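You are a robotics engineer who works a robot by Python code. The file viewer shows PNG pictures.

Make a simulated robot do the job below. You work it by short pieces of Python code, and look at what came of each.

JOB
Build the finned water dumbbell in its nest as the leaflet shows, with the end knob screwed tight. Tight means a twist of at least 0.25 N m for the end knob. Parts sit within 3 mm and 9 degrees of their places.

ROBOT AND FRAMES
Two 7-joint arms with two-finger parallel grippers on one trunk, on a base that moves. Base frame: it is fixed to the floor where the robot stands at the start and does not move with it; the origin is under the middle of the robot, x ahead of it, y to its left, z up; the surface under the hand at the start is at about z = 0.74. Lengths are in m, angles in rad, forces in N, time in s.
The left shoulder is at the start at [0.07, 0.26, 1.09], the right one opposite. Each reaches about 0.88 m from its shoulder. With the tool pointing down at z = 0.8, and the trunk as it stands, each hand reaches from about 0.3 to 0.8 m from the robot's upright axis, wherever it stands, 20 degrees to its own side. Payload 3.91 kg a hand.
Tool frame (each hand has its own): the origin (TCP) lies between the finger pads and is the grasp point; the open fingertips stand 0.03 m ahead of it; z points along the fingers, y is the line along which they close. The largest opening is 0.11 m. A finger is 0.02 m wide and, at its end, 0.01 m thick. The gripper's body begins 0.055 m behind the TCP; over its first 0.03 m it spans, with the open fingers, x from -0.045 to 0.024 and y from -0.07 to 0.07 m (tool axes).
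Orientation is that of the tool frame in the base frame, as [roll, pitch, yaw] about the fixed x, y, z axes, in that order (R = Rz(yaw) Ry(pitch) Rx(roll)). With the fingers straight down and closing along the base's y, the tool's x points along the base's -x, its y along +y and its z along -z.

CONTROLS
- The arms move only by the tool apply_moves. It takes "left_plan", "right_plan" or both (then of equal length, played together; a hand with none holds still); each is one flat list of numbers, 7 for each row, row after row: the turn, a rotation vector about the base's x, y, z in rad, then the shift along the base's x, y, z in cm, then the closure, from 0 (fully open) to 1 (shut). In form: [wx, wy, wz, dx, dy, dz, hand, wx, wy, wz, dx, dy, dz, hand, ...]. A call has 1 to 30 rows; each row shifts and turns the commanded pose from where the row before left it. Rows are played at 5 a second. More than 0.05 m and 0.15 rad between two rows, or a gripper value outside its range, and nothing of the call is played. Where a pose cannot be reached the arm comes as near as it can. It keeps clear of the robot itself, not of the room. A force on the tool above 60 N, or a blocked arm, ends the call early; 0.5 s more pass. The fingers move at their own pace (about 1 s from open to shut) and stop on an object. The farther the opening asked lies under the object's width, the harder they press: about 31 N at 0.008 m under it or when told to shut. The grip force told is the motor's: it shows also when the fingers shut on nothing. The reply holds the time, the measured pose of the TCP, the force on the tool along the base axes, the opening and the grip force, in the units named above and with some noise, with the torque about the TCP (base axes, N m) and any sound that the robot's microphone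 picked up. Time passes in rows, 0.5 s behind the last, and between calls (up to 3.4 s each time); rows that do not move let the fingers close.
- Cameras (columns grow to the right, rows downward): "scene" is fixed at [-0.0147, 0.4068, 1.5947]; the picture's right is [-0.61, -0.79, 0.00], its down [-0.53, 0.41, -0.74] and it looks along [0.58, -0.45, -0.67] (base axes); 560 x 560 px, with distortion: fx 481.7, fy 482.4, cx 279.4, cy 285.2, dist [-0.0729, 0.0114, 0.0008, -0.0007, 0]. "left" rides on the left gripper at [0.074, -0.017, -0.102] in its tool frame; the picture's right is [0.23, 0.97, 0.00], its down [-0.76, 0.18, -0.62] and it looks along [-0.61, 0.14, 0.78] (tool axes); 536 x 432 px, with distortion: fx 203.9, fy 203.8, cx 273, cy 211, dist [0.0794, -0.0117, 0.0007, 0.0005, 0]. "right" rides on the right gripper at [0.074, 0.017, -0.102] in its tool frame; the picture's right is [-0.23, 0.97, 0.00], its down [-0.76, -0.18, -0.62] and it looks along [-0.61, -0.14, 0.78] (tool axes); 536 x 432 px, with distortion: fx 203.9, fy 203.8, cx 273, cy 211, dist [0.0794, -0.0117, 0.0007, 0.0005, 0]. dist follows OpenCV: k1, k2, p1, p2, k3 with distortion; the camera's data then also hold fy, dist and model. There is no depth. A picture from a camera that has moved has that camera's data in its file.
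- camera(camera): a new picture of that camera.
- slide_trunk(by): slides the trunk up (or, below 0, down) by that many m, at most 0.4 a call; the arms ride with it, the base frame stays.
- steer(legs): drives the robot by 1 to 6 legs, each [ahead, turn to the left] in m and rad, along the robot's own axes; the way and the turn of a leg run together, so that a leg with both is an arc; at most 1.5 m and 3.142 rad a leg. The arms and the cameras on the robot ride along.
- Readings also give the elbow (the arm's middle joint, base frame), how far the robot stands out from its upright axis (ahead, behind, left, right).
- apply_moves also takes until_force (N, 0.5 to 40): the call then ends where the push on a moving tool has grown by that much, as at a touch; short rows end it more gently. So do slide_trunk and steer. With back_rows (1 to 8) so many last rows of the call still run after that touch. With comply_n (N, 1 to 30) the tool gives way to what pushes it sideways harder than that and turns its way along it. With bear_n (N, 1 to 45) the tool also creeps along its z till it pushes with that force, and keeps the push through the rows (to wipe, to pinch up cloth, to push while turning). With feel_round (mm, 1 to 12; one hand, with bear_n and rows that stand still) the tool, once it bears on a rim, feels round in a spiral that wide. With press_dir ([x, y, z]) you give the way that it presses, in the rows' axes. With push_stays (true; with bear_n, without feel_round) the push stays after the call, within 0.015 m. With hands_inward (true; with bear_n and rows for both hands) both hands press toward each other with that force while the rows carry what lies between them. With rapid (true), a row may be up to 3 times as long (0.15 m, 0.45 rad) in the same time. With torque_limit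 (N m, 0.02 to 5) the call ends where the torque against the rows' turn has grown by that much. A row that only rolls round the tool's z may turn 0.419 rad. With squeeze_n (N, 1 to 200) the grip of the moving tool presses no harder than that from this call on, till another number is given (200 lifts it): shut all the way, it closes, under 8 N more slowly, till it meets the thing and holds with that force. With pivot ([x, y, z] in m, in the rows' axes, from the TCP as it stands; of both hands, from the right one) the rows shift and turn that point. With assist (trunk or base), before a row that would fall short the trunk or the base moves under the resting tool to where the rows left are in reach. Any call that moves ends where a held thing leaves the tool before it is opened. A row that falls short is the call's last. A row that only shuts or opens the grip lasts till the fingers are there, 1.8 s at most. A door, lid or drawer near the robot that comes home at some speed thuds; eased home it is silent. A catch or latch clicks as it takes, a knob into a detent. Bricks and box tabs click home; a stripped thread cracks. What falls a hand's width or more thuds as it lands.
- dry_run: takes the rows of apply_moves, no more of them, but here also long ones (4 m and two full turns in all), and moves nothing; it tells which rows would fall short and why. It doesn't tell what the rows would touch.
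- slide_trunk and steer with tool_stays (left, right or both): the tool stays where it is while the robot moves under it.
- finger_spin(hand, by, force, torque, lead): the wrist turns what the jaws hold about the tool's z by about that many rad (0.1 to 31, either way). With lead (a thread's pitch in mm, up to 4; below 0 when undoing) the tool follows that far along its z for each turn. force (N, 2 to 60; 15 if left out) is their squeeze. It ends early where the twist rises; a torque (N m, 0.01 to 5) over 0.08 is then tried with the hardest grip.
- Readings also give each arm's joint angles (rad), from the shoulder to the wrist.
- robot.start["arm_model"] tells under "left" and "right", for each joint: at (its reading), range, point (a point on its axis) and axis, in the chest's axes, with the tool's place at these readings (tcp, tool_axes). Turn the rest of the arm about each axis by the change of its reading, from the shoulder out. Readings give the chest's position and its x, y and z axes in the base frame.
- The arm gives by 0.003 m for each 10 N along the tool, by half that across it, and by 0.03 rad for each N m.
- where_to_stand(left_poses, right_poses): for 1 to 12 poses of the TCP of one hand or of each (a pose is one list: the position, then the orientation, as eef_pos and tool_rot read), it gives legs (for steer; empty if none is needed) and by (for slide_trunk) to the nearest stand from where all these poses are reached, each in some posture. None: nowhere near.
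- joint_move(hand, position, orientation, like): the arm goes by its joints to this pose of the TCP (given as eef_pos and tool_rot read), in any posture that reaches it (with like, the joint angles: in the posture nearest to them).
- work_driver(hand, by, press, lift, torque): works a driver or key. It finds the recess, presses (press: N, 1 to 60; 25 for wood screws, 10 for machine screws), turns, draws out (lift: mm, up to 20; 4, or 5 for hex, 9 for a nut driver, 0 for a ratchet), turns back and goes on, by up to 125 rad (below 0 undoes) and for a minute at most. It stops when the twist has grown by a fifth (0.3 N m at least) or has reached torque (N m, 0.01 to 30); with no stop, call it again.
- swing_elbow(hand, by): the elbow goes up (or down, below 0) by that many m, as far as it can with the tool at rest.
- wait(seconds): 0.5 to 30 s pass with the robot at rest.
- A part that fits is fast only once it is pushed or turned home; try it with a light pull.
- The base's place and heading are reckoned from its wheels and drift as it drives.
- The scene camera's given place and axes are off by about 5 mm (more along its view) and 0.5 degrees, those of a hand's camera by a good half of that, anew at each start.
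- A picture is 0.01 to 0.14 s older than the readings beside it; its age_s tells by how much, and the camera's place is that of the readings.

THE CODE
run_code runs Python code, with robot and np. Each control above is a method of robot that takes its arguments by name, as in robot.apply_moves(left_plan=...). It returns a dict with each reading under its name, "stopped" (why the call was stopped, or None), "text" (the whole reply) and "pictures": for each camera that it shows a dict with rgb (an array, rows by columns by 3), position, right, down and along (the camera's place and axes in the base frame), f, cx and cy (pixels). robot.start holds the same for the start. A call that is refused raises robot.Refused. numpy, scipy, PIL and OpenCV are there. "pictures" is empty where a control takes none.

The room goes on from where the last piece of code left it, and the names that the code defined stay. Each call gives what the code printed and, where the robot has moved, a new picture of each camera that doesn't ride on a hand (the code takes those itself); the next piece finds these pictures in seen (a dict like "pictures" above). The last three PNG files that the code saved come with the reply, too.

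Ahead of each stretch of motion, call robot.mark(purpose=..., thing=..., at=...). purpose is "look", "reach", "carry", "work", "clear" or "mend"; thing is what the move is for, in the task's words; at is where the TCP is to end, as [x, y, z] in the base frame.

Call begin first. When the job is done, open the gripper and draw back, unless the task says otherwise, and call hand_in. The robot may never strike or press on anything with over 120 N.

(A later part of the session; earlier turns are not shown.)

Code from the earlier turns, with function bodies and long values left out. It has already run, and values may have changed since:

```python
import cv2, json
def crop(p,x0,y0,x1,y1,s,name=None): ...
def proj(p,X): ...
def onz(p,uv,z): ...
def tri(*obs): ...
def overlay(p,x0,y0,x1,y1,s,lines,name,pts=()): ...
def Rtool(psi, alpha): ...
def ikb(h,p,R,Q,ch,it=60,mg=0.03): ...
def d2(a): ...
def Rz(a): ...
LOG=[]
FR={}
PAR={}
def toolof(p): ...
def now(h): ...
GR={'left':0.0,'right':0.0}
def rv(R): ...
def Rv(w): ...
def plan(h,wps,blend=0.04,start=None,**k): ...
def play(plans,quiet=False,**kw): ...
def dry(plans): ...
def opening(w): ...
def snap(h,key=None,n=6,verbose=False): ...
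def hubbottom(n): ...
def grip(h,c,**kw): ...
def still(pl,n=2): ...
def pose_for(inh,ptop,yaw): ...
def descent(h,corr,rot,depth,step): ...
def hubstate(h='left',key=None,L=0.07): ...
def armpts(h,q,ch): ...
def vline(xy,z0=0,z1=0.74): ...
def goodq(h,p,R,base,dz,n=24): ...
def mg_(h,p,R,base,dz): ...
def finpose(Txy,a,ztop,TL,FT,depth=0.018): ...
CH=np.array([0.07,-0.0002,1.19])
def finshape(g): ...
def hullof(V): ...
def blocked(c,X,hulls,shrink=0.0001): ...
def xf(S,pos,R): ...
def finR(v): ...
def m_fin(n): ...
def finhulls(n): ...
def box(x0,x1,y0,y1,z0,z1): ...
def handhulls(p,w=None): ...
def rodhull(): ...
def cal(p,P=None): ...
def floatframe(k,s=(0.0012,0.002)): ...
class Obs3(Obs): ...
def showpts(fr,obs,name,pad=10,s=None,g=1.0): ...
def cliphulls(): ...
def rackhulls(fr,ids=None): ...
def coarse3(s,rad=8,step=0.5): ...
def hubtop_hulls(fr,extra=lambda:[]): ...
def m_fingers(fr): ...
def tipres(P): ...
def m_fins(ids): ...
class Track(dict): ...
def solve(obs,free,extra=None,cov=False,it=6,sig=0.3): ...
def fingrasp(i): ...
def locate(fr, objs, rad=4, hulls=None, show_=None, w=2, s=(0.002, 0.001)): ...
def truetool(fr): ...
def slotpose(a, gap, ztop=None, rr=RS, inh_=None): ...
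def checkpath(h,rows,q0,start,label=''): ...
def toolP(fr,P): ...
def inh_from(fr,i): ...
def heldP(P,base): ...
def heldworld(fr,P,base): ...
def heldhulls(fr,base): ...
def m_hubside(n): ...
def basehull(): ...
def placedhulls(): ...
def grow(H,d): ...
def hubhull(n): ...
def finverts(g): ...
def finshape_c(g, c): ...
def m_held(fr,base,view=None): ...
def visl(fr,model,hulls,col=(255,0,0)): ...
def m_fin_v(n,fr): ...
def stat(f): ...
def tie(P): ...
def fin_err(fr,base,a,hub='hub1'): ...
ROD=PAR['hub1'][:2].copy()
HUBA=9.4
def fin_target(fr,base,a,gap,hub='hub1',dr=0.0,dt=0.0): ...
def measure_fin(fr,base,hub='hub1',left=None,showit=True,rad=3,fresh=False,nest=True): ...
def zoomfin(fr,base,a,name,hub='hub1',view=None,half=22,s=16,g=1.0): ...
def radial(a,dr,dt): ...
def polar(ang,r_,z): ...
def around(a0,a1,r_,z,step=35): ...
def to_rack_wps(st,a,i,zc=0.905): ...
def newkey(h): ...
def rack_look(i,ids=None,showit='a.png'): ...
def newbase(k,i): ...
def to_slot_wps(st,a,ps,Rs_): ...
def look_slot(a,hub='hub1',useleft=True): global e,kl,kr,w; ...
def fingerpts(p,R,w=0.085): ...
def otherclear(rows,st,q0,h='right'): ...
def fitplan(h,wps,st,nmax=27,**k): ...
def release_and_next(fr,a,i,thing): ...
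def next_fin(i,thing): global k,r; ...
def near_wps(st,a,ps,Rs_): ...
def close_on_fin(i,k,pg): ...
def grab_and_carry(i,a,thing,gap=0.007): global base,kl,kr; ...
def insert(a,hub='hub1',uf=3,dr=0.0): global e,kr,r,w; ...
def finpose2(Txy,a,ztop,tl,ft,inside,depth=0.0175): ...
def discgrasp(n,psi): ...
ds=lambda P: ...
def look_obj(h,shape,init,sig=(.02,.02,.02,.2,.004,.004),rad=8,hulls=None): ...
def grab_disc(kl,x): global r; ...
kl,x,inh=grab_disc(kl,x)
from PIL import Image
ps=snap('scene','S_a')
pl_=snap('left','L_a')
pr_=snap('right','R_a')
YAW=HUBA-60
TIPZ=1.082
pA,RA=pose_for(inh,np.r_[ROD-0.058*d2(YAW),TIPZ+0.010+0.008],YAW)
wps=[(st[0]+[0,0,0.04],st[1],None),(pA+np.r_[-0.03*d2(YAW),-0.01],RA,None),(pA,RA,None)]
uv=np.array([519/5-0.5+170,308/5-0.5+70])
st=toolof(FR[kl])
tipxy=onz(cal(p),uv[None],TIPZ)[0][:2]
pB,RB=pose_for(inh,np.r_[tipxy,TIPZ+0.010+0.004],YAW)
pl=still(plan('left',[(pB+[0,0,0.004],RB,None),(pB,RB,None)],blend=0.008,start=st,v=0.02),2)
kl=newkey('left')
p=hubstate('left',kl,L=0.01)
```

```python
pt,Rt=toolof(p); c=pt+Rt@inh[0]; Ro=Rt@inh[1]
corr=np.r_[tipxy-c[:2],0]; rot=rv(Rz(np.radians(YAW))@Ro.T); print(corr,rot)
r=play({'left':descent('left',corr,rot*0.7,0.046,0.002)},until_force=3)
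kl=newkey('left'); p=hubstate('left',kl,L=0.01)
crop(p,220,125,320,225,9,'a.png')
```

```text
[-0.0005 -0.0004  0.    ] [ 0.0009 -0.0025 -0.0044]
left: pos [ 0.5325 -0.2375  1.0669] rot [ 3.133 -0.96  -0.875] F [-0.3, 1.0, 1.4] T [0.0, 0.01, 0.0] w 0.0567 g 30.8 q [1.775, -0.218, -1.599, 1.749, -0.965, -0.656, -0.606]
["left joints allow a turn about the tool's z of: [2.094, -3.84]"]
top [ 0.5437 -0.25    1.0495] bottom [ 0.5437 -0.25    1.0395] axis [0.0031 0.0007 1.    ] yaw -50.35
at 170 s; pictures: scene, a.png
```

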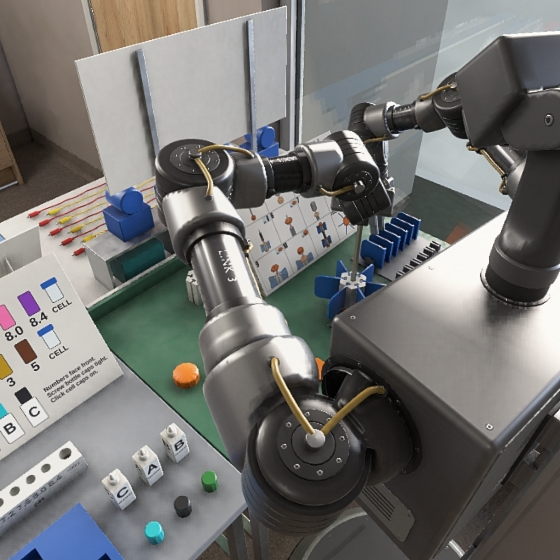

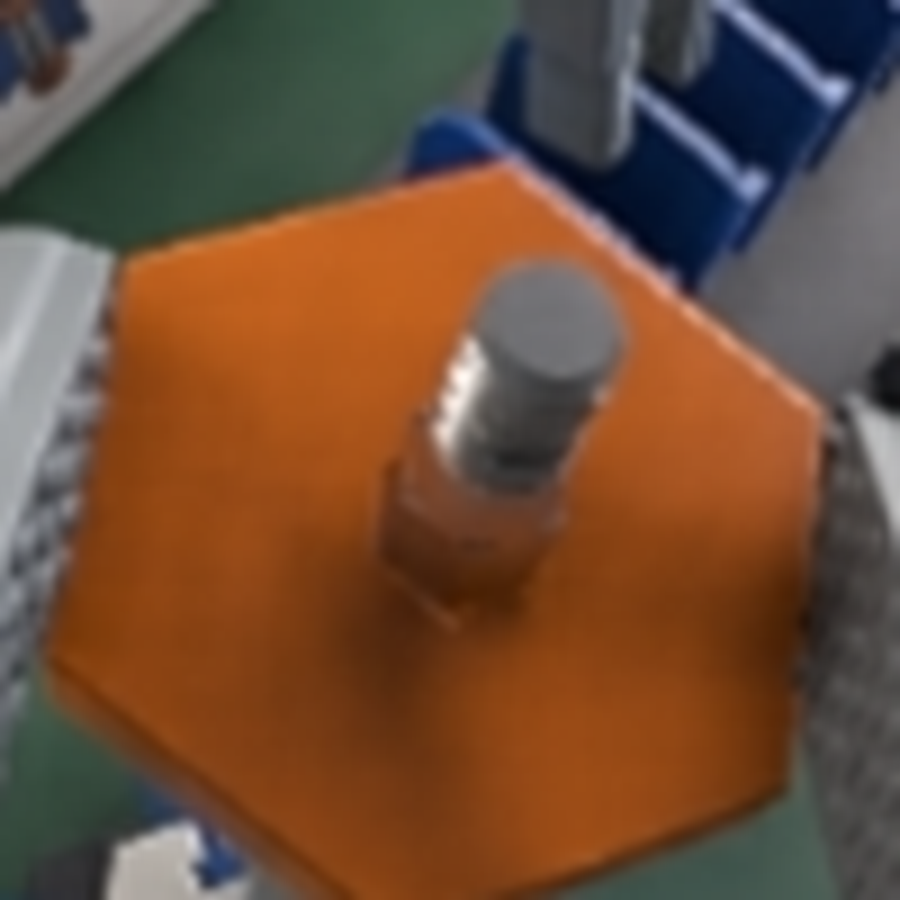

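```python
pt,Rt=toolof(p); c=pt+Rt@inh[0]
d=c[2]-0.857
pl=np.vstack([descent('left',[-0.0003,0,0],[0,0,0],d-0.007,0.009),descent('left',[0,0,0],[0,0,0],0.0105,0.0015)]); print(len(pl))
r=play({'left':pl},until_force=4)
kl=newkey('left'); p=hubstate('left',kl,L=0.01)
crop(p,150,60,400,260,4,'a.png')
pr=snap('right',newkey('right')); crop(pr,0,130,220,300,5,'b.png')
```

```text
28
left: pos [ 0.5323 -0.2378  0.8736] rot [ 3.139 -0.964 -0.879] F [-0.4, 0.2, 1.1] T [0.05, 0.0, -0.02] w 0.0567 g 30.3 q [1.45, -0.243, -2.016, 1.613, -0.387, -0.845, -1.0]
STOPPED stopped in row 28 (left hand): the force on the tool changed by as much as was asked; the commanded pose now lies on the row's line, as far along as the tool got
["left joints allow a turn about the tool's z of: [2.269, -2.793]", "stopped in row 28 (left hand): the force on the tool changed by as much as was asked; the commanded pose now lies on the row's line, as far along as the tool got"]
top [ 0.543  -0.2505  0.8574] bottom [ 0.543  -0.2505  0.8474] axis [-0.0031  0.0024  1.    ] yaw -50.34
at 180 s; pictures: scene, a.png, b.png
```

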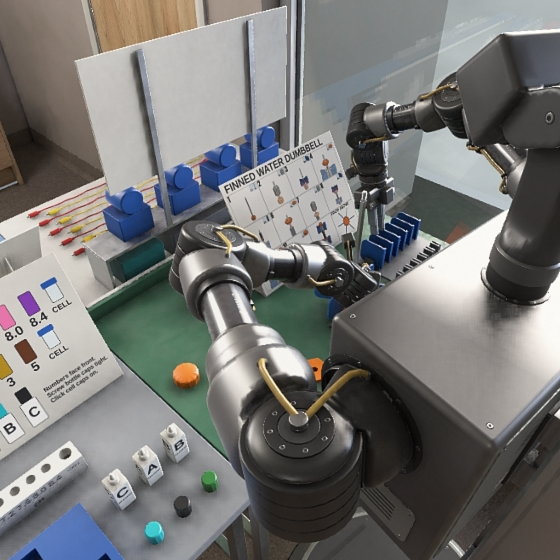

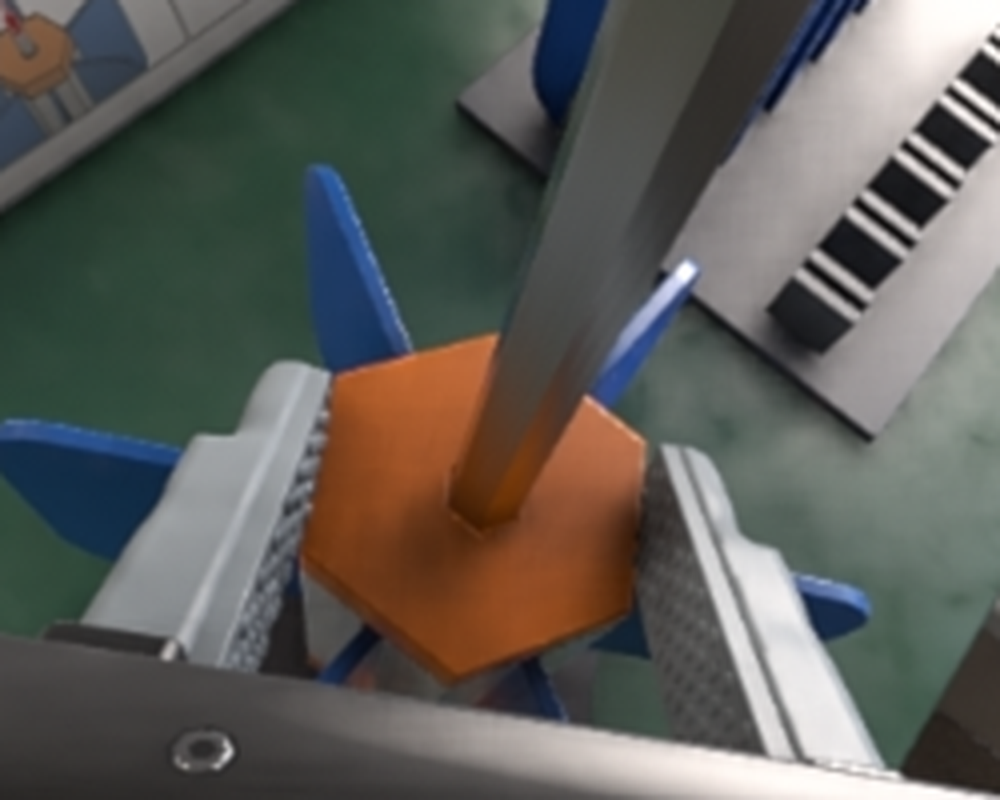

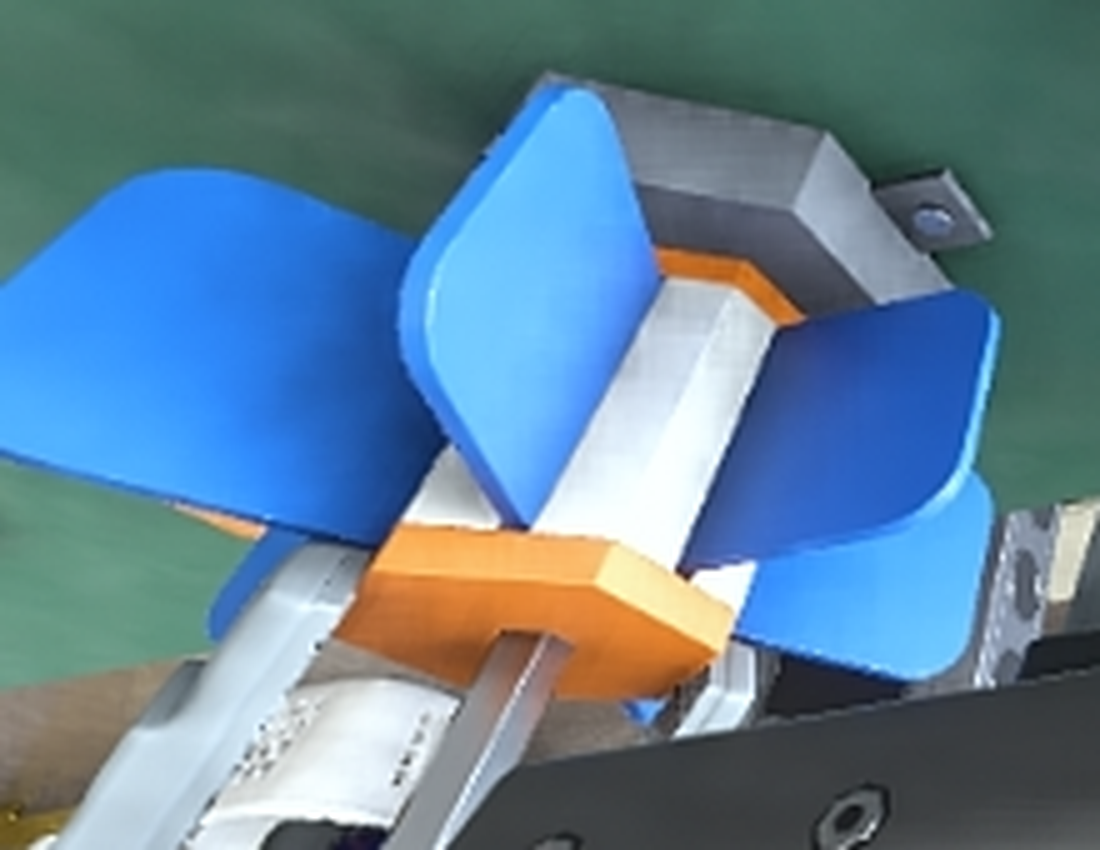

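```python
print([k for k in FR if k.startswith('L')])
G0=np.array([0.736,-0.036,0.859])
ims=[]
for k in [k for k in FR if FR[k]['cam'] in('left','scene')]:
    q=cal(FR[k]); d=(G0-q['position'])
    if d@q['along']<=0.02: continue
    uv=proj(q,G0[None])[0]; H,W=q['rgb'].shape[:2]
    if 10<uv[0]<W-10 and 10<uv[1]<H-10:
        print(k,uv.round(1),np.linalg.norm(d).round(3))
        x0,y0=int(uv[0])-25,int(uv[1])-25
        im=np.array(crop(q,x0,y0,x0+50,y0+50,5)).astype(float); im=(255*(im/255)**0.55).astype(np.uint8); cv2.putText(im,k,(3,15),0,0.5,(255,255,0)); ims.append(im)
while len(ims)%5: ims.append(np.zeros_like(ims[0]))
Image.fromarray(np.vstack([np.hstack(ims[i:i+5]) for i in range(0,len(ims),5)])).save('a.png')
```

```text
['L0', 'L1', 'L2', 'L3', 'L4', 'L5', 'L6', 'L7', 'L8', 'L9', 'L10', 'L11', 'L12', 'L1h', 'L11h', 'L13', 'L14', 'L15', 'L16', 'Lx50', 'Lx100', 'Lx150', 'Lx200', 'Lx250', 'Lx270', 'Lx280', 'L_a', 'Lx290', 'Lx300', 'Lx310', 'Lx320']
S0 [229.5 270.5] 1.132
L1 [455.8 105.4] 0.36
S1 [229.5 270.5] 1.132
S2 [229.5 270.5] 1.132
L6 [144.7 220.1] 0.445
S3 [229.5 270.5] 1.132
L7 [ 56.4 244. ] 0.477
S4 [229.5 270.5] 1.132
L8 [ 31.8 238.6] 0.445
S5 [229.5 270.5] 1.132
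L12 [255.   89.6] 0.268
L1h [455.6 106.2] 0.36
L13 [255.8  89.9] 0.266
L14 [255.4  89.8] 0.265
L15 [255.   89.9] 0.265
L16 [255.2  89.9] 0.265
Lx50 [256.4  90.8] 0.266
Lx100 [255.2  89.8] 0.265
Lx150 [254.8  89.6] 0.265
Lx200 [255.8  90.1] 0.266
Lx250 [255.4  89.8] 0.265
S_a [229.5 270.5] 1.132
Lx290 [ 64.8 200.2] 0.469
Lx300 [ 44.  233.4] 0.457
Lx310 [ 10.6 228. ] 0.42
at 180 s; pictures: a.png
```

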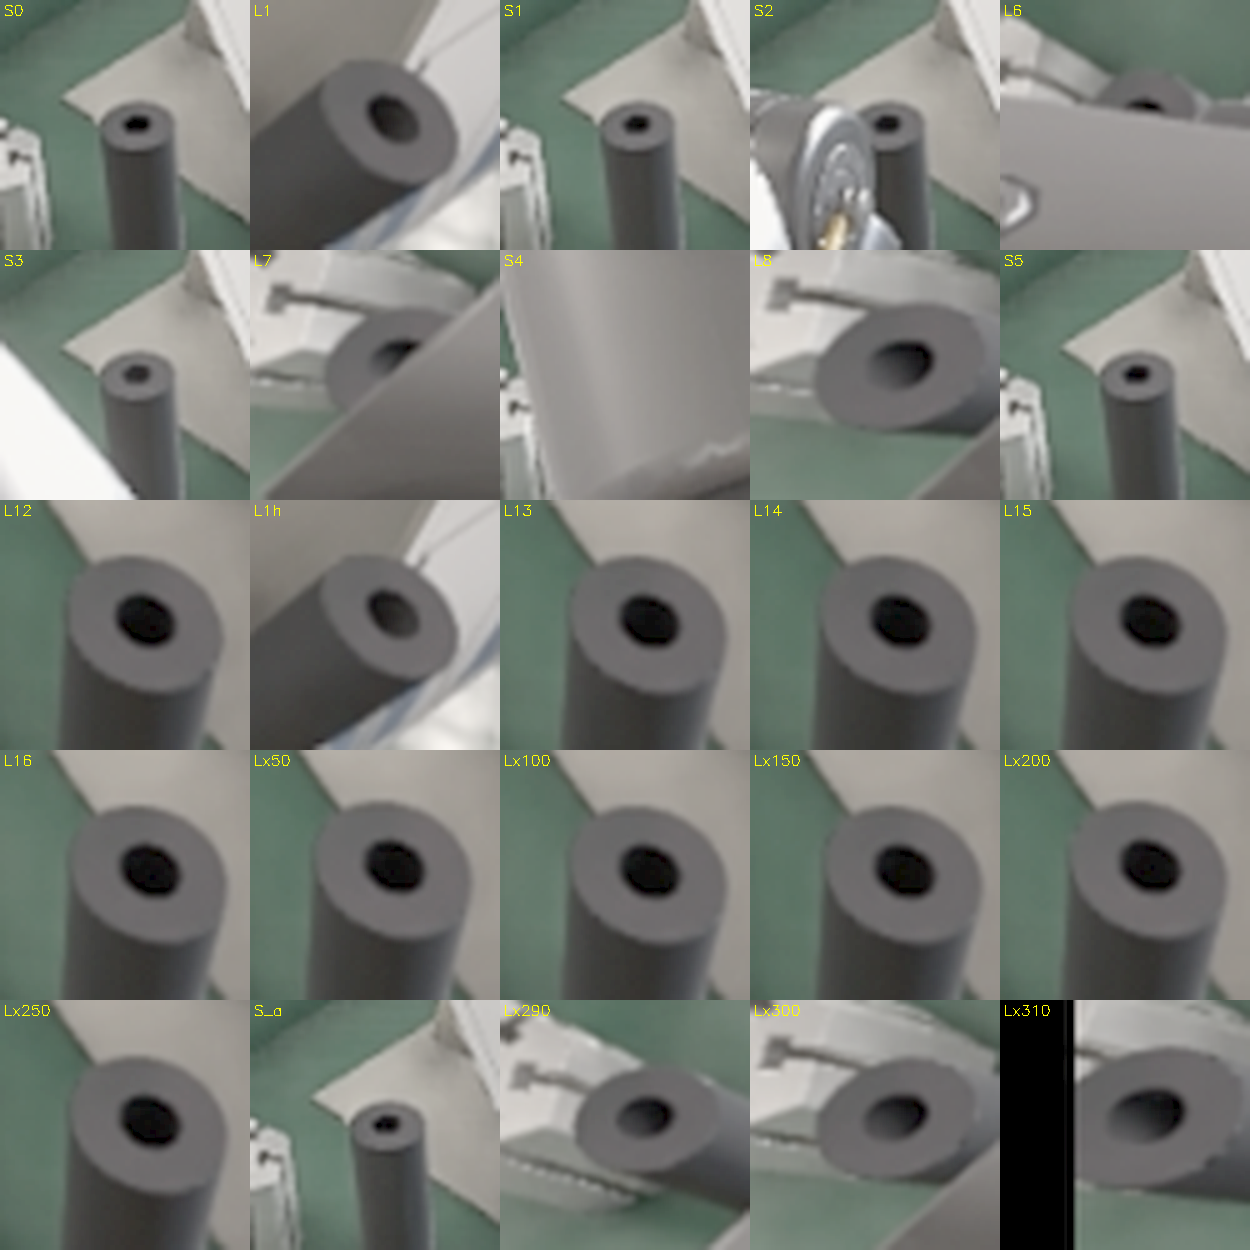

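```python
ob=[(cal(FR['L1']),np.array([28.1+430,23.5+80])),(cal(FR['L13']),np.array([29.3+230,23.9+64])),(cal(FR['Lx290']),np.array([28.7+39,23.3+175])),(cal(FR['S0']),np.array([26.9+204,24.5+245]))]
G0,e=tri(*ob); print(G0,e)
PSG=-38
Rg=Rtool(PSG,55); pg=np.r_[G0[:2]-0.005*d2(PSG),0.739+0.062]
st=now('left')
p1=st[0]-0.07*st[1][:,2]
wps=[(p1,st[1],None),(np.r_[G0[:2]-0.115*d2(PSG),0.865],Rg,opening(0.062)),(pg-0.05*d2(PSG+0)[[0,1,0]]*[1,1,0]+[0,0,0.018],Rg,opening(0.062))]
GRs=GR['left']; GR['left']=opening(0.074)
pl=plan('left',wps,blend=0.035,start=st,v=0.035,ramp=4); GR['left']=GRs
pl=still(pl,2); print(len(pl),dry({'left':pl})); checkpath('left',pl,LOG[-1]['left_joint angles'],st)
for z in (1.15,1.17): print(mg_('left',np.r_[ROD-0.005*d2(YAW),z],Rtool(YAW,55),(0,0,0),0),mg_('left',np.r_[ROD-0.005*d2(-38),z],Rtool(-38,55),(0,0,0),0))
robot.mark(purpose='clear',thing='cap disc',at=[float(v) for v in p1])
r=play({'left':np.array([[0,0,0,0,0,0.04,GR['left']],[0,0,0,0,0,0,opening(0.074)]])[1:]})
robot.mark(purpose='reach',thing='grip',at=[float(v) for v in pg])
r=play({'left':pl})
kl=newkey('left'); p=snap('left',kl)
def cyl_lines(top,ax,R,L,n=40):
    u=np.cross(ax,[0,1,0.01]); u/=np.linalg.norm(u); v=np.cross(ax,u); t=np.linspace(0,2*np.pi,n+1)
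    ring=np.cos(t)[:,None]*u+np.sin(t)[:,None]*v
    return [(top+R*ring,(255,0,0)),(top-L*ax+R*ring,(255,0,0)),(top+0.0072*ring,(0,255,0))]
overlay(cal(p),150,0,400,260,4,cyl_lines(G0,np.array([0,0,1.]),0.017,0.12),'a.png')
pr=snap('right',newkey('right')); crop(pr,0,130,220,300,5,'b.png')
```

```text
[ 0.7368 -0.0405  0.8592] [0.0002, 0.0003, 0.0005, 0.0]
17 every row is in reach
 rows 17 rod clear 0.036 margin 0.17 err 0.0 q end [ 1.42  0.25 -2.18  1.57 -0.01 -0.62 -1.28]
0.1779229882942416 0.0598075848051966
0.18238658237741956 0.06742649184004323
left: pos [ 0.5326 -0.2379  0.8734] rot [ 3.14  -0.964 -0.879] F [-0.2, 0.2, -0.8] T [-0.02, 0.02, -0.02] w 0.0735 g 0.0 q [1.45, -0.243, -2.016, 1.611, -0.387, -0.845, -1.0]
["left joints allow a turn about the tool's z of: [2.269, -2.793]"]
left: pos [ 0.6939 -0.0067  0.8184] rot [ 3.135 -0.958 -0.661] F [0.4, -0.3, 0.8] T [0.0, 0.02, 0.01] w 0.0628 g 0.0 q [1.405, 0.253, -2.161, 1.566, -0.01, -0.607, -1.306]
["left joints allow a turn about the tool's z of: [1.92, -5.411]"]
at 184 s; pictures: scene, a.png, b.png
```

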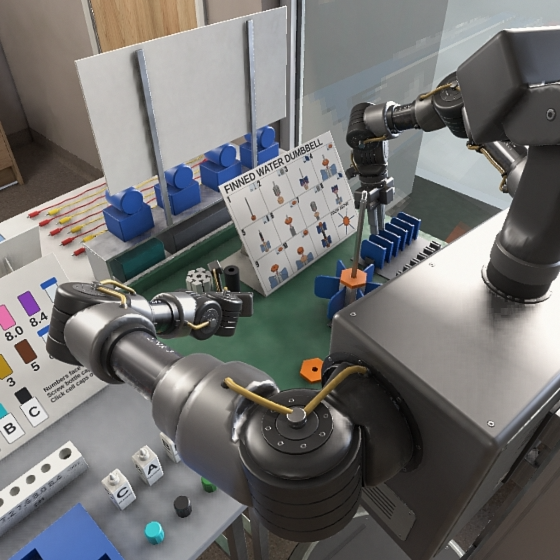

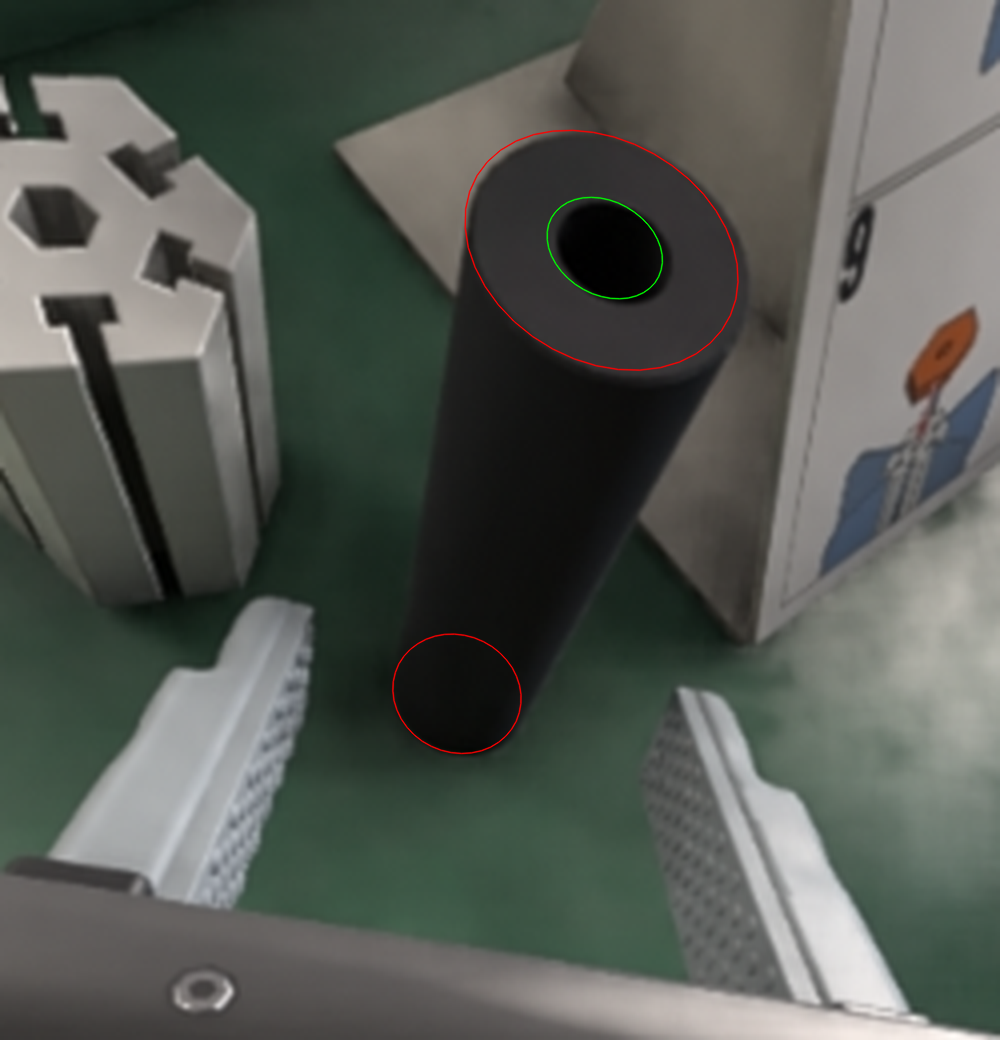

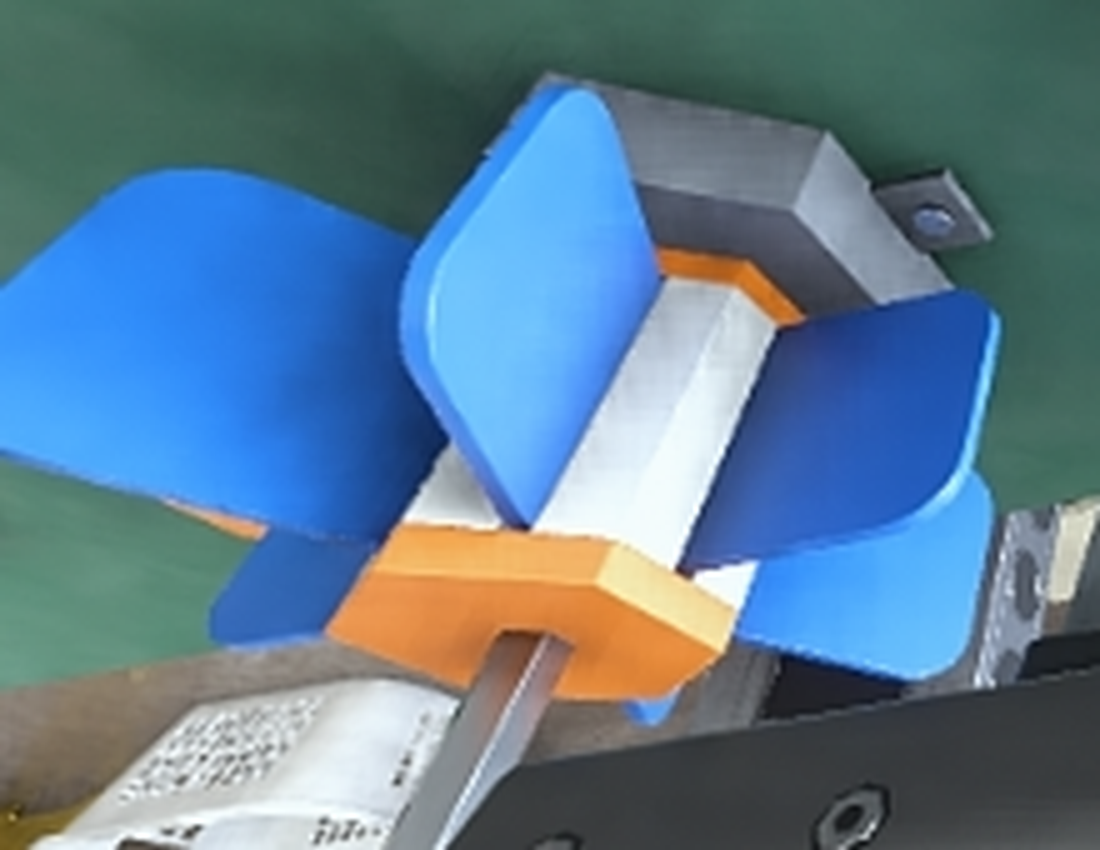

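```python
Gt=onz(cal(p),np.array([[612/4-0.5+150,252/4-0.5]]),G0[2])[0]; print(Gt)
st=toolof(p); pg=np.r_[Gt[:2]-0.005*d2(PSG),0.739+0.062]
pl=plan('left',[(pg,Rg,opening(0.050))],start=st,v=0.018); pl=still(pl,1); print(len(pl))
r=play({'left':pl})
r=grip('left',1.0)
kl=newkey('left'); p=snap('left',kl)
overlay(cal(p),150,0,400,260,4,cyl_lines(Gt,np.array([0,0,1.]),0.017,0.12),'a.png')
```

```text
[ 0.7359 -0.041   0.8592]
7
left: pos [ 0.734  -0.0389  0.8017] rot [-3.138 -0.958 -0.664] F [0.0, -0.5, 0.3] T [0.01, 0.01, 0.01] w 0.0496 g 0.1 q [1.356, 0.136, -2.128, 1.314, -0.051, -0.489, -1.286]
["left joints allow a turn about the tool's z of: [2.094, -4.538]"]
left: pos [ 0.7336 -0.0388  0.8016] rot [-3.138 -0.956 -0.664] F [-0.5, 0.5, 0.4] T [0.03, 0.0, -0.01] w 0.0349 g 31.0 q [1.356, 0.136, -2.128, 1.314, -0.052, -0.489, -1.286]
["left joints allow a turn about the tool's z of: [2.094, -4.538]"]
at 187 s; pictures: scene, a.png
```

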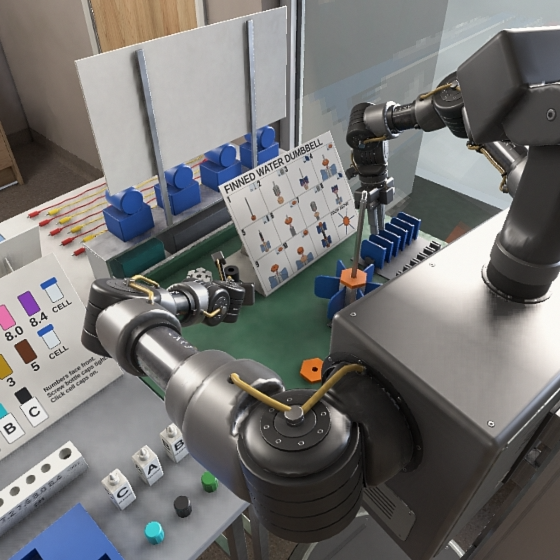

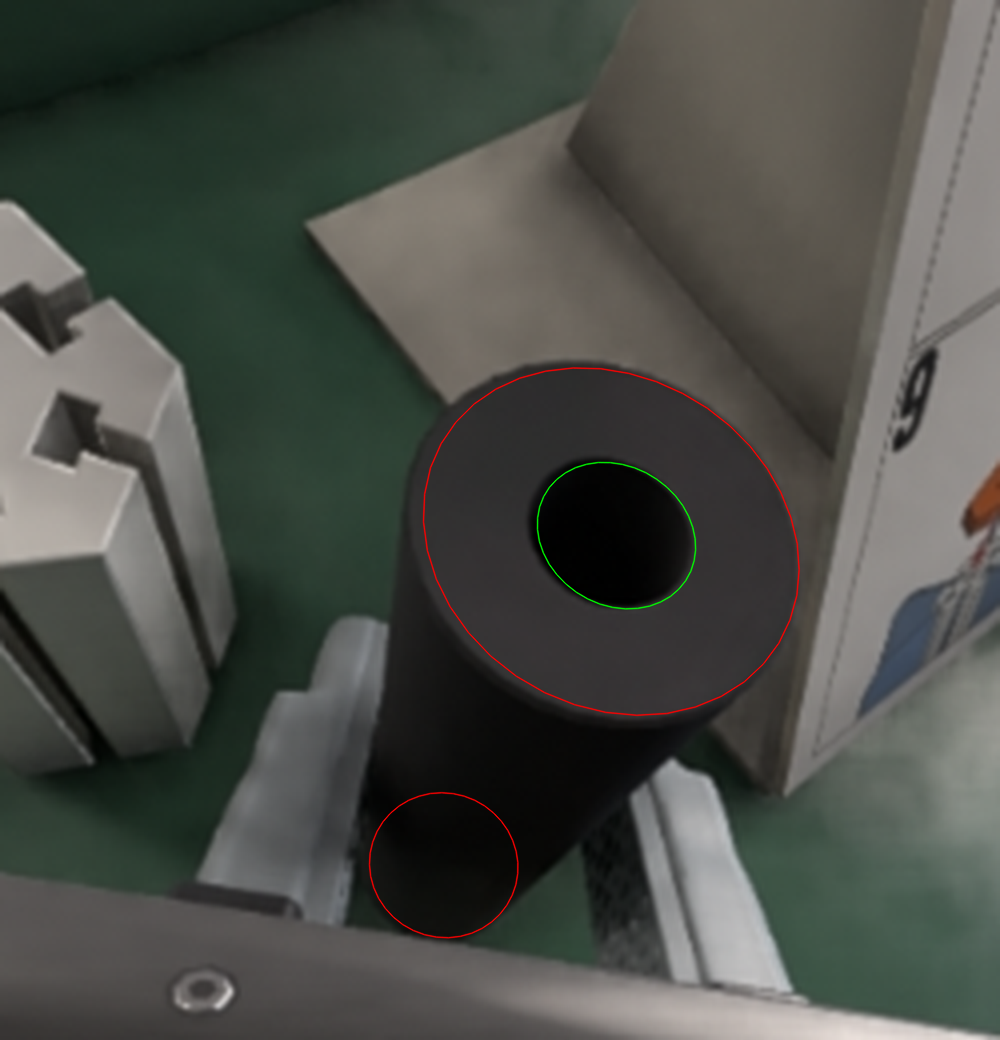

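```python
Gt=onz(cal(p),np.array([[612/4-0.5+150,533/4-0.5]]),G0[2])[0]; pt,Rt=toolof(p)
inh=(Rt.T@(Gt-pt),Rt.T@Rz(np.radians(PSG))); print(Gt,inh[0])
st=(pt,Rt)
pA,RA=pose_for(inh,np.r_[ROD-0.035*d2(YAW)+0.07*d2(YAW+90),TIPZ+0.12+0.010],YAW)
wps=[(st[0]+[-0.003,0,0.05],st[1],None),(pA+np.r_[0.035*d2(YAW+100),-0.02],RA,None),(pA,RA,None)]
pl=still(plan('left',wps,blend=0.035,start=st,v=0.035,ramp=4),2)
print(len(pl),pA); print(dry({'left':pl}))
checkpath('left',pl,LOG[-1]['left_joint angles'],st)
robot.mark(purpose='carry',thing='grip',at=[float(v) for v in pose_for(inh,np.r_[ROD,0.977],YAW)[0]])
r=play({'left':pl})
kl=newkey('left'); p=hubstate('left',kl,L=0.12)
pt,Rt=toolof(p)
overlay(cal(p),210,70,410,260,5,cyl_lines(pt+Rt@inh[0],(Rt@inh[1])[:,2],0.018,0.12),'a.png',pts=[(np.r_[tipxy,TIPZ][None],(255,0,0))])
```

```text
[ 0.7361 -0.0406  0.8592] [ 0.0491  0.0001 -0.0289]
17 [ 0.5716 -0.1753  1.1552]
every row is in reach
 rows 17 rod clear 0.104 margin 0.38 err 0.0 q end [ 2.04 -0.03 -1.66  1.82 -0.84 -0.39 -0.57]
left: pos [ 0.5726 -0.1762  1.1555] rot [-3.138 -0.958 -0.884] F [0.3, 0.1, -0.1] T [0.04, -0.03, 0.03] w 0.0349 g 31.1 q [2.058, -0.03, -1.677, 1.824, -0.827, -0.389, -0.555]
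["left joints allow a turn about the tool's z of: [2.618, -3.84]"]
top [ 0.575  -0.1787  1.2108] bottom [ 0.5752 -0.1792  1.0908] axis [-0.0015  0.0041  1.    ] yaw -50.45
at 191 s; pictures: scene, a.png
```

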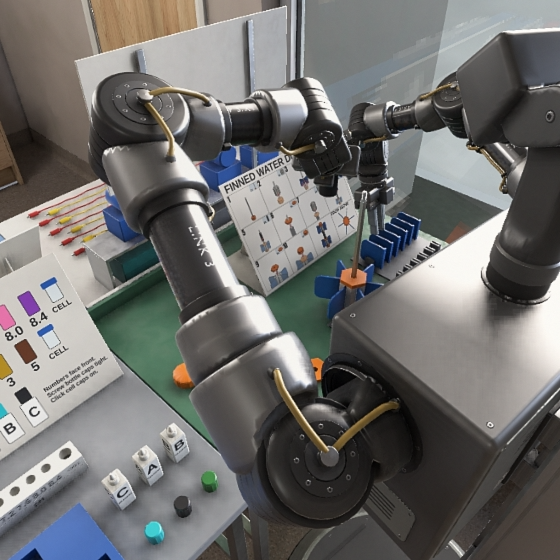

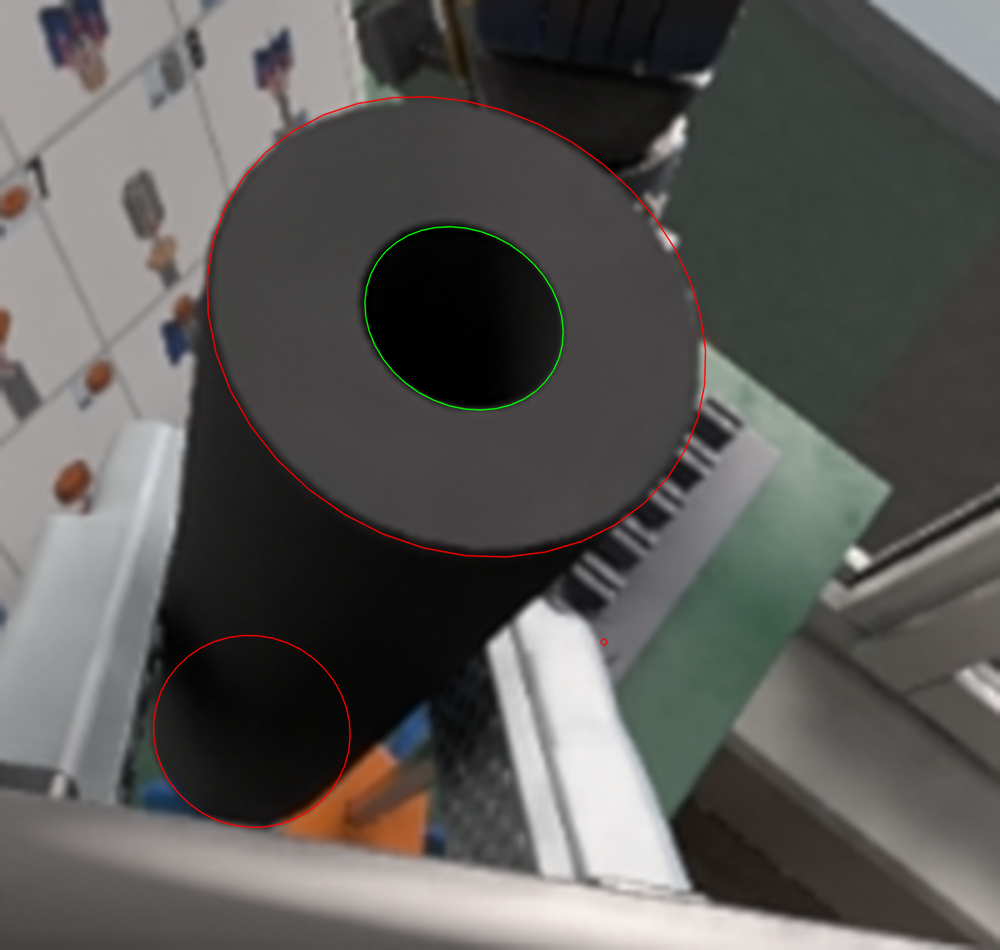

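```python
st=toolof(p)
pB,RB=pose_for(inh,np.r_[0.5427,-0.2503,TIPZ+0.12+0.005],YAW)
pl=still(plan('left',[(pB+[0,0,0.004],RB,None),(pB,RB,None)],blend=0.008,start=st,v=0.022),2); print(len(pl))
r=play({'left':pl})
kl=newkey('left'); p=hubstate('left',kl,L=0.12)
ps=snap('scene'); crop(ps,320,140,420,300,6,'a.png')
```

```text
8
left: pos [ 0.5404 -0.247   1.1506] rot [-3.135 -0.957 -0.893] F [-0.6, 0.4, -0.8] T [0.0, 0.03, -0.01] w 0.0349 g 30.6 q [2.089, -0.23, -1.663, 1.682, -0.857, -0.384, -0.48]
["left joints allow a turn about the tool's z of: [1.571, -3.84]"]
top [ 0.5435 -0.2509  1.2068] bottom [ 0.5436 -0.2508  1.0868] axis [-0.0006 -0.0005  1.    ] yaw -50.76
at 192 s; pictures: scene, a.png
```

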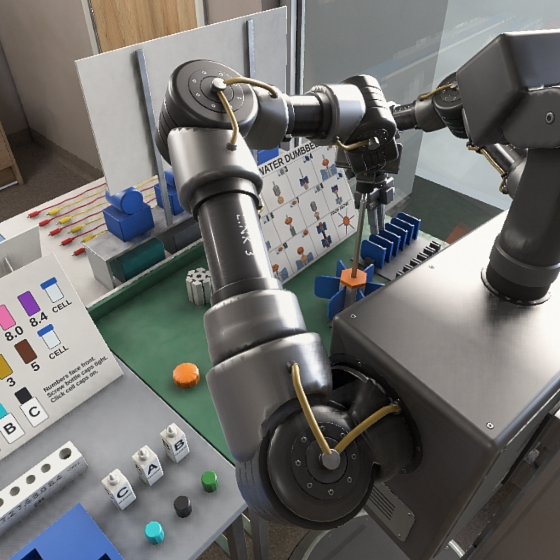

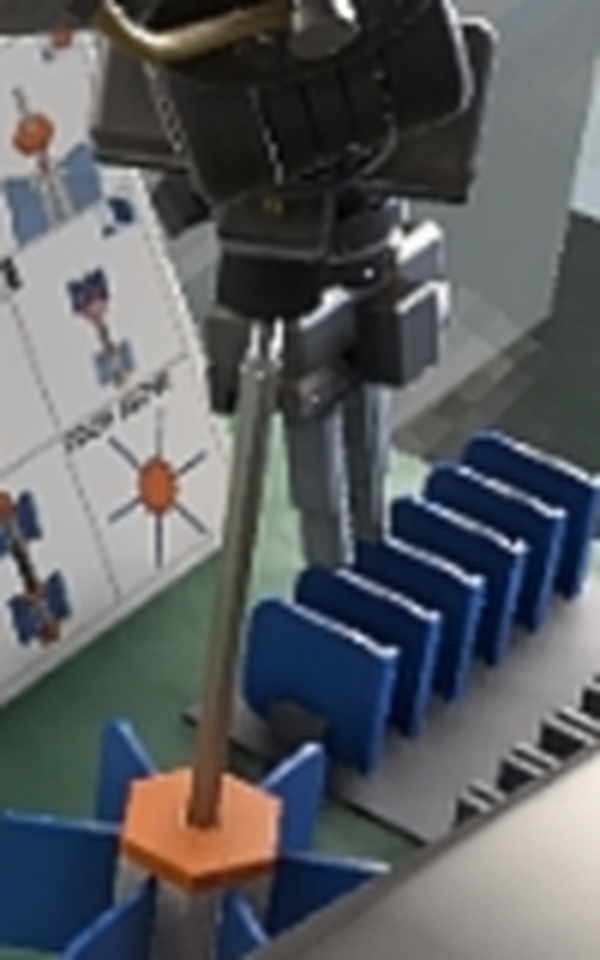

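```python
pt,Rt=toolof(p); c=pt+Rt@inh[0]
r=play({'left':descent('left',[-0.0008,0.0004,0],[0,0,0],0.040,0.0022)},until_force=3)
if not r['stopped']:
    d=c[2]-0.040-0.977
    pl=np.vstack([descent('left',[0,0,0],[0,0,0],d-0.007,0.009),descent('left',[0,0,0],[0,0,0],0.012,0.0015)]); print(len(pl))
    r=play({'left':pl},until_force=4)
kl=newkey('left'); p=hubstate('left',kl,L=0.12)
crop(p,150,0,450,260,3,'a.png')
pr=snap('right',newkey('right')); crop(pr,0,130,220,330,5,'b.png')
```

```text
left: pos [ 0.5387 -0.2464  1.1112] rot [-3.135 -0.957 -0.893] F [-0.6, 0.5, -0.5] T [-0.01, -0.01, -0.02] w 0.0349 g 30.8 q [2.021, -0.248, -1.714, 1.709, -0.827, -0.469, -0.489]
["left joints allow a turn about the tool's z of: [1.222, -3.84]"]
29
left: pos [ 0.5385 -0.2481  0.9196] rot [-3.136 -0.957 -0.891] F [0.0, -0.3, 0.3] T [-0.03, 0.0, 0.01] w 0.0349 g 31.1 q [1.583, -0.276, -1.963, 1.627, -0.527, -0.775, -0.836]
STOPPED stopped in row 29 (left hand): the force on the tool changed by as much as was asked; the commanded pose now lies on the row's line, as far along as the tool got
["left joints allow a turn about the tool's z of: [2.443, -2.967]", "stopped in row 29 (left hand): the force on the tool changed by as much as was asked; the commanded pose now lies on the row's line, as far along as the tool got"]
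top [ 0.5408 -0.2492  0.976 ] bottom [ 0.5407 -0.2493  0.856 ] axis [0.0003 0.0012 1.    ] yaw -50.73
at 206 s; pictures: scene, a.png, b.png
```

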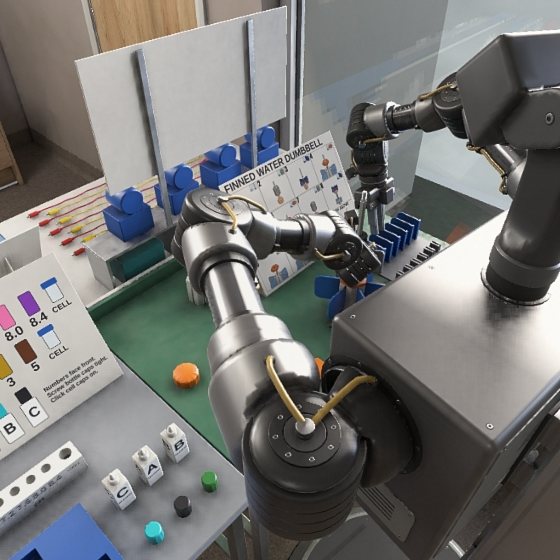

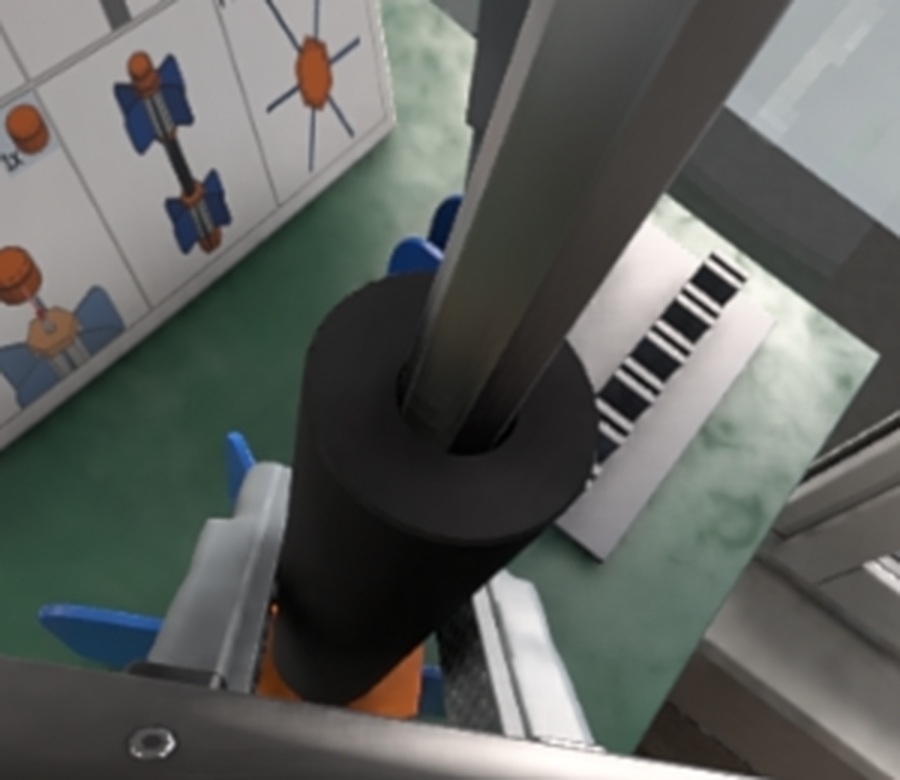

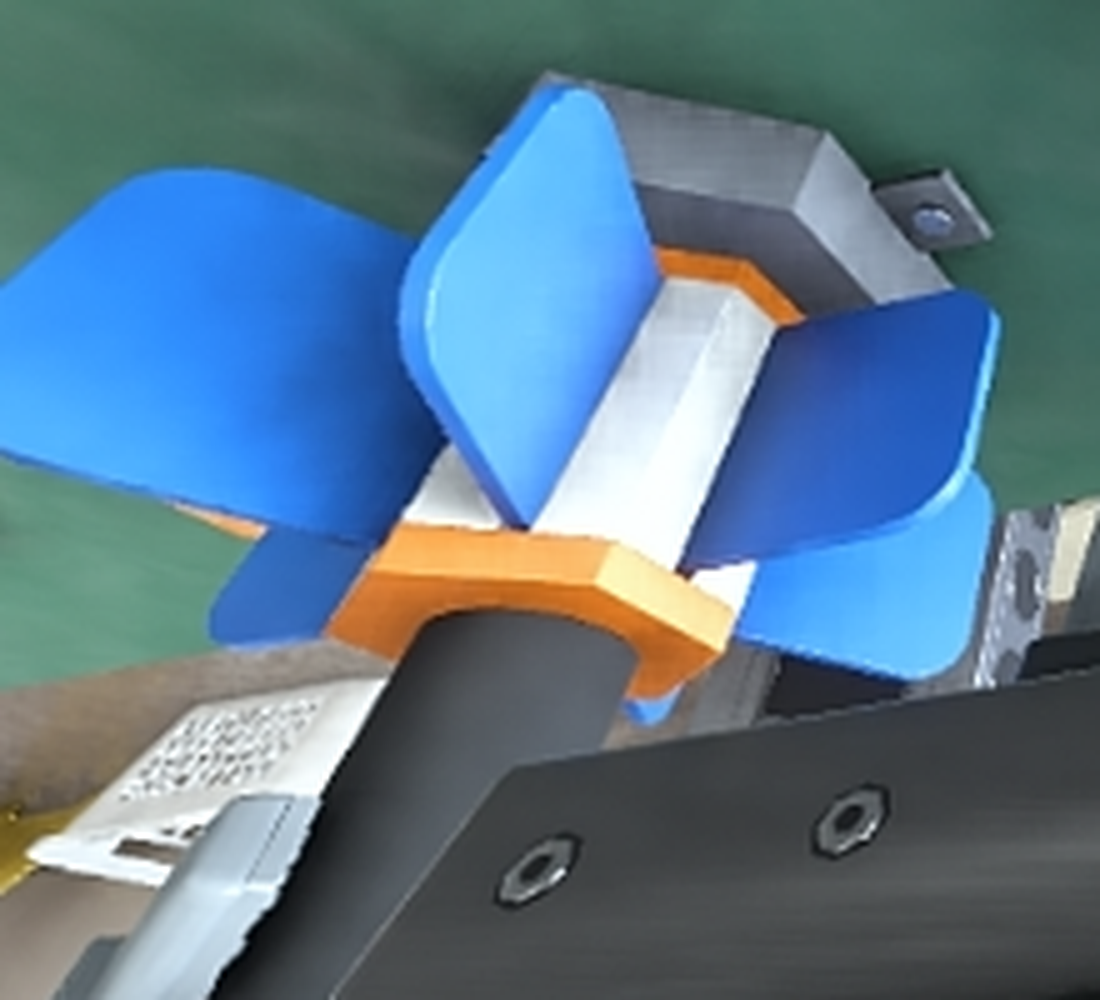

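```python
print(PAR['dB'],PAR['dC'],PAR['hubB'],PAR['dA'],PAR['zt'])
PS=-53.7
g,Rg_=discgrasp('dB',PS)
st=now('left')
p1=st[0]-0.065*d2(YAW)[[0,1,0]]*[1,1,0]+[0,0,0.0]
wps=[(p1,st[1],opening(0.076)),(g+[0,0,0.07]+np.r_[0.01*d2(PS),0],Rg_,opening(0.076)),(g+[0,0,0.022],Rg_,opening(0.076))]
GRs=GR['left']; GR['left']=opening(0.056)
pl=plan('left',wps,blend=0.035,start=st,v=0.03,ramp=4); GR['left']=GRs
pl=still(pl,2); print(len(pl),dry({'left':pl})); checkpath('left',pl,LOG[-1]['left_joint angles'],st)
print(dry({'left':np.vstack([pl,[0,0,0,0,0,-2.2,0.3]])}))
```

```text
[ 0.4581 -0.0618  0.1092] [0.4692 0.072  0.5171] [0.8186 0.005  0.2944] [ 0.6057 -0.026   0.4674] [0.7393]
15 every row is in reach
 rows 15 rod clear 0.025 margin 0.03 err 0.0 q end [ 1.28  0.11 -2.54  2.06  0.74 -1.   -1.92]
every row is in reach
at 206 s; pictures: scene
```

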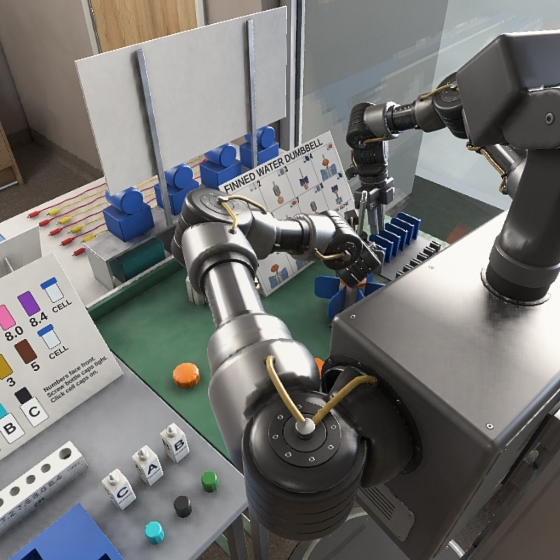

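```python
def finclear(h,rows,st,w,zones=((0.105,0.775,0.85),),q0=None):
    p_,R_=st; q=np.array(LOG[-1][h+'_joint angles'] if q0 is None else q0); out=[]
    for row in rows:
        p_=p_+row[3:6]/100; R_=Rv(row[:3])@R_; q=ikb(h,p_,R_,q,CH,it=12)[0][0]
        X=np.vstack([armpts(h,q,CH),fingerpts(p_,R_,w)]); d=np.linalg.norm(X[:,:2]-ROD,axis=1)
        out.append(min(np.sqrt(np.maximum(d-r_,0)**2+np.maximum(0,np.maximum(X[:,2]-z1,z0-X[:,2]))**2).min() for r_,z0,z1 in zones))
    return np.round(out,3)
wps=[(p1,st[1],opening(0.076)),(g+[0,0,0.11]+np.r_[0.012*d2(PS),0],Rg_,opening(0.076)),(g+[0,0,0.022],Rg_,opening(0.076))]
GRs=GR['left']; GR['left']=opening(0.056)
pl=plan('left',wps,blend=0.04,start=st,v=0.03,ramp=4); GR['left']=GRs
pl=still(pl,2); fc=finclear('left',pl,st,0.076); print(len(pl),dry({'left':pl}),fc)
assert fc.min()>0.02
robot.mark(purpose='clear',thing='grip',at=[float(v) for v in p1])
r=grip('left',opening(0.056))
robot.mark(purpose='reach',thing='cap disc',at=[float(v) for v in g])
r=play({'left':pl})
kl,x,_=look_obj('left',ds,np.r_[PAR['dB'][:2],PAR['zt'][0]+0.010,np.radians(PS),0,0])
print(x,np.degrees(x[3]))
```

```text
15 every row is in reach [0.044 0.044 0.043 0.04  0.032 0.028 0.042 0.058 0.073 0.078 0.081 0.083 0.084 0.084 0.084]
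left: pos [ 0.5388 -0.2482  0.9193] rot [-3.136 -0.956 -0.891] F [-0.2, 0.9, 0.4] T [-0.03, 0.0, 0.0] w 0.056 g 0.1 q [1.583, -0.276, -1.963, 1.627, -0.525, -0.775, -0.836]
["left joints allow a turn about the tool's z of: [2.443, -2.967]"]
left: pos [ 0.4501 -0.0483  0.788 ] rot [-3.134 -0.955 -0.94 ] F [0.0, 0.7, 0.3] T [-0.02, -0.02, 0.0] w 0.0758 g 0.0 q [1.033, 0.318, -2.142, 2.073, 0.454, -0.965, -2.119]
["left joints allow a turn about the tool's z of: [1.047, -5.934]"]
tmp [ 0.4582 -0.0616  0.749  -0.938   0.0009  0.0015] +- [0.0001 0.0001 0.0003 0.0034 0.0034 0.0034]
Lx410 n190 0.12
[ 0.4582 -0.0616  0.749  -0.938   0.0009  0.0015] -53.74136835743138
at 210 s; pictures: scene, a.png
```

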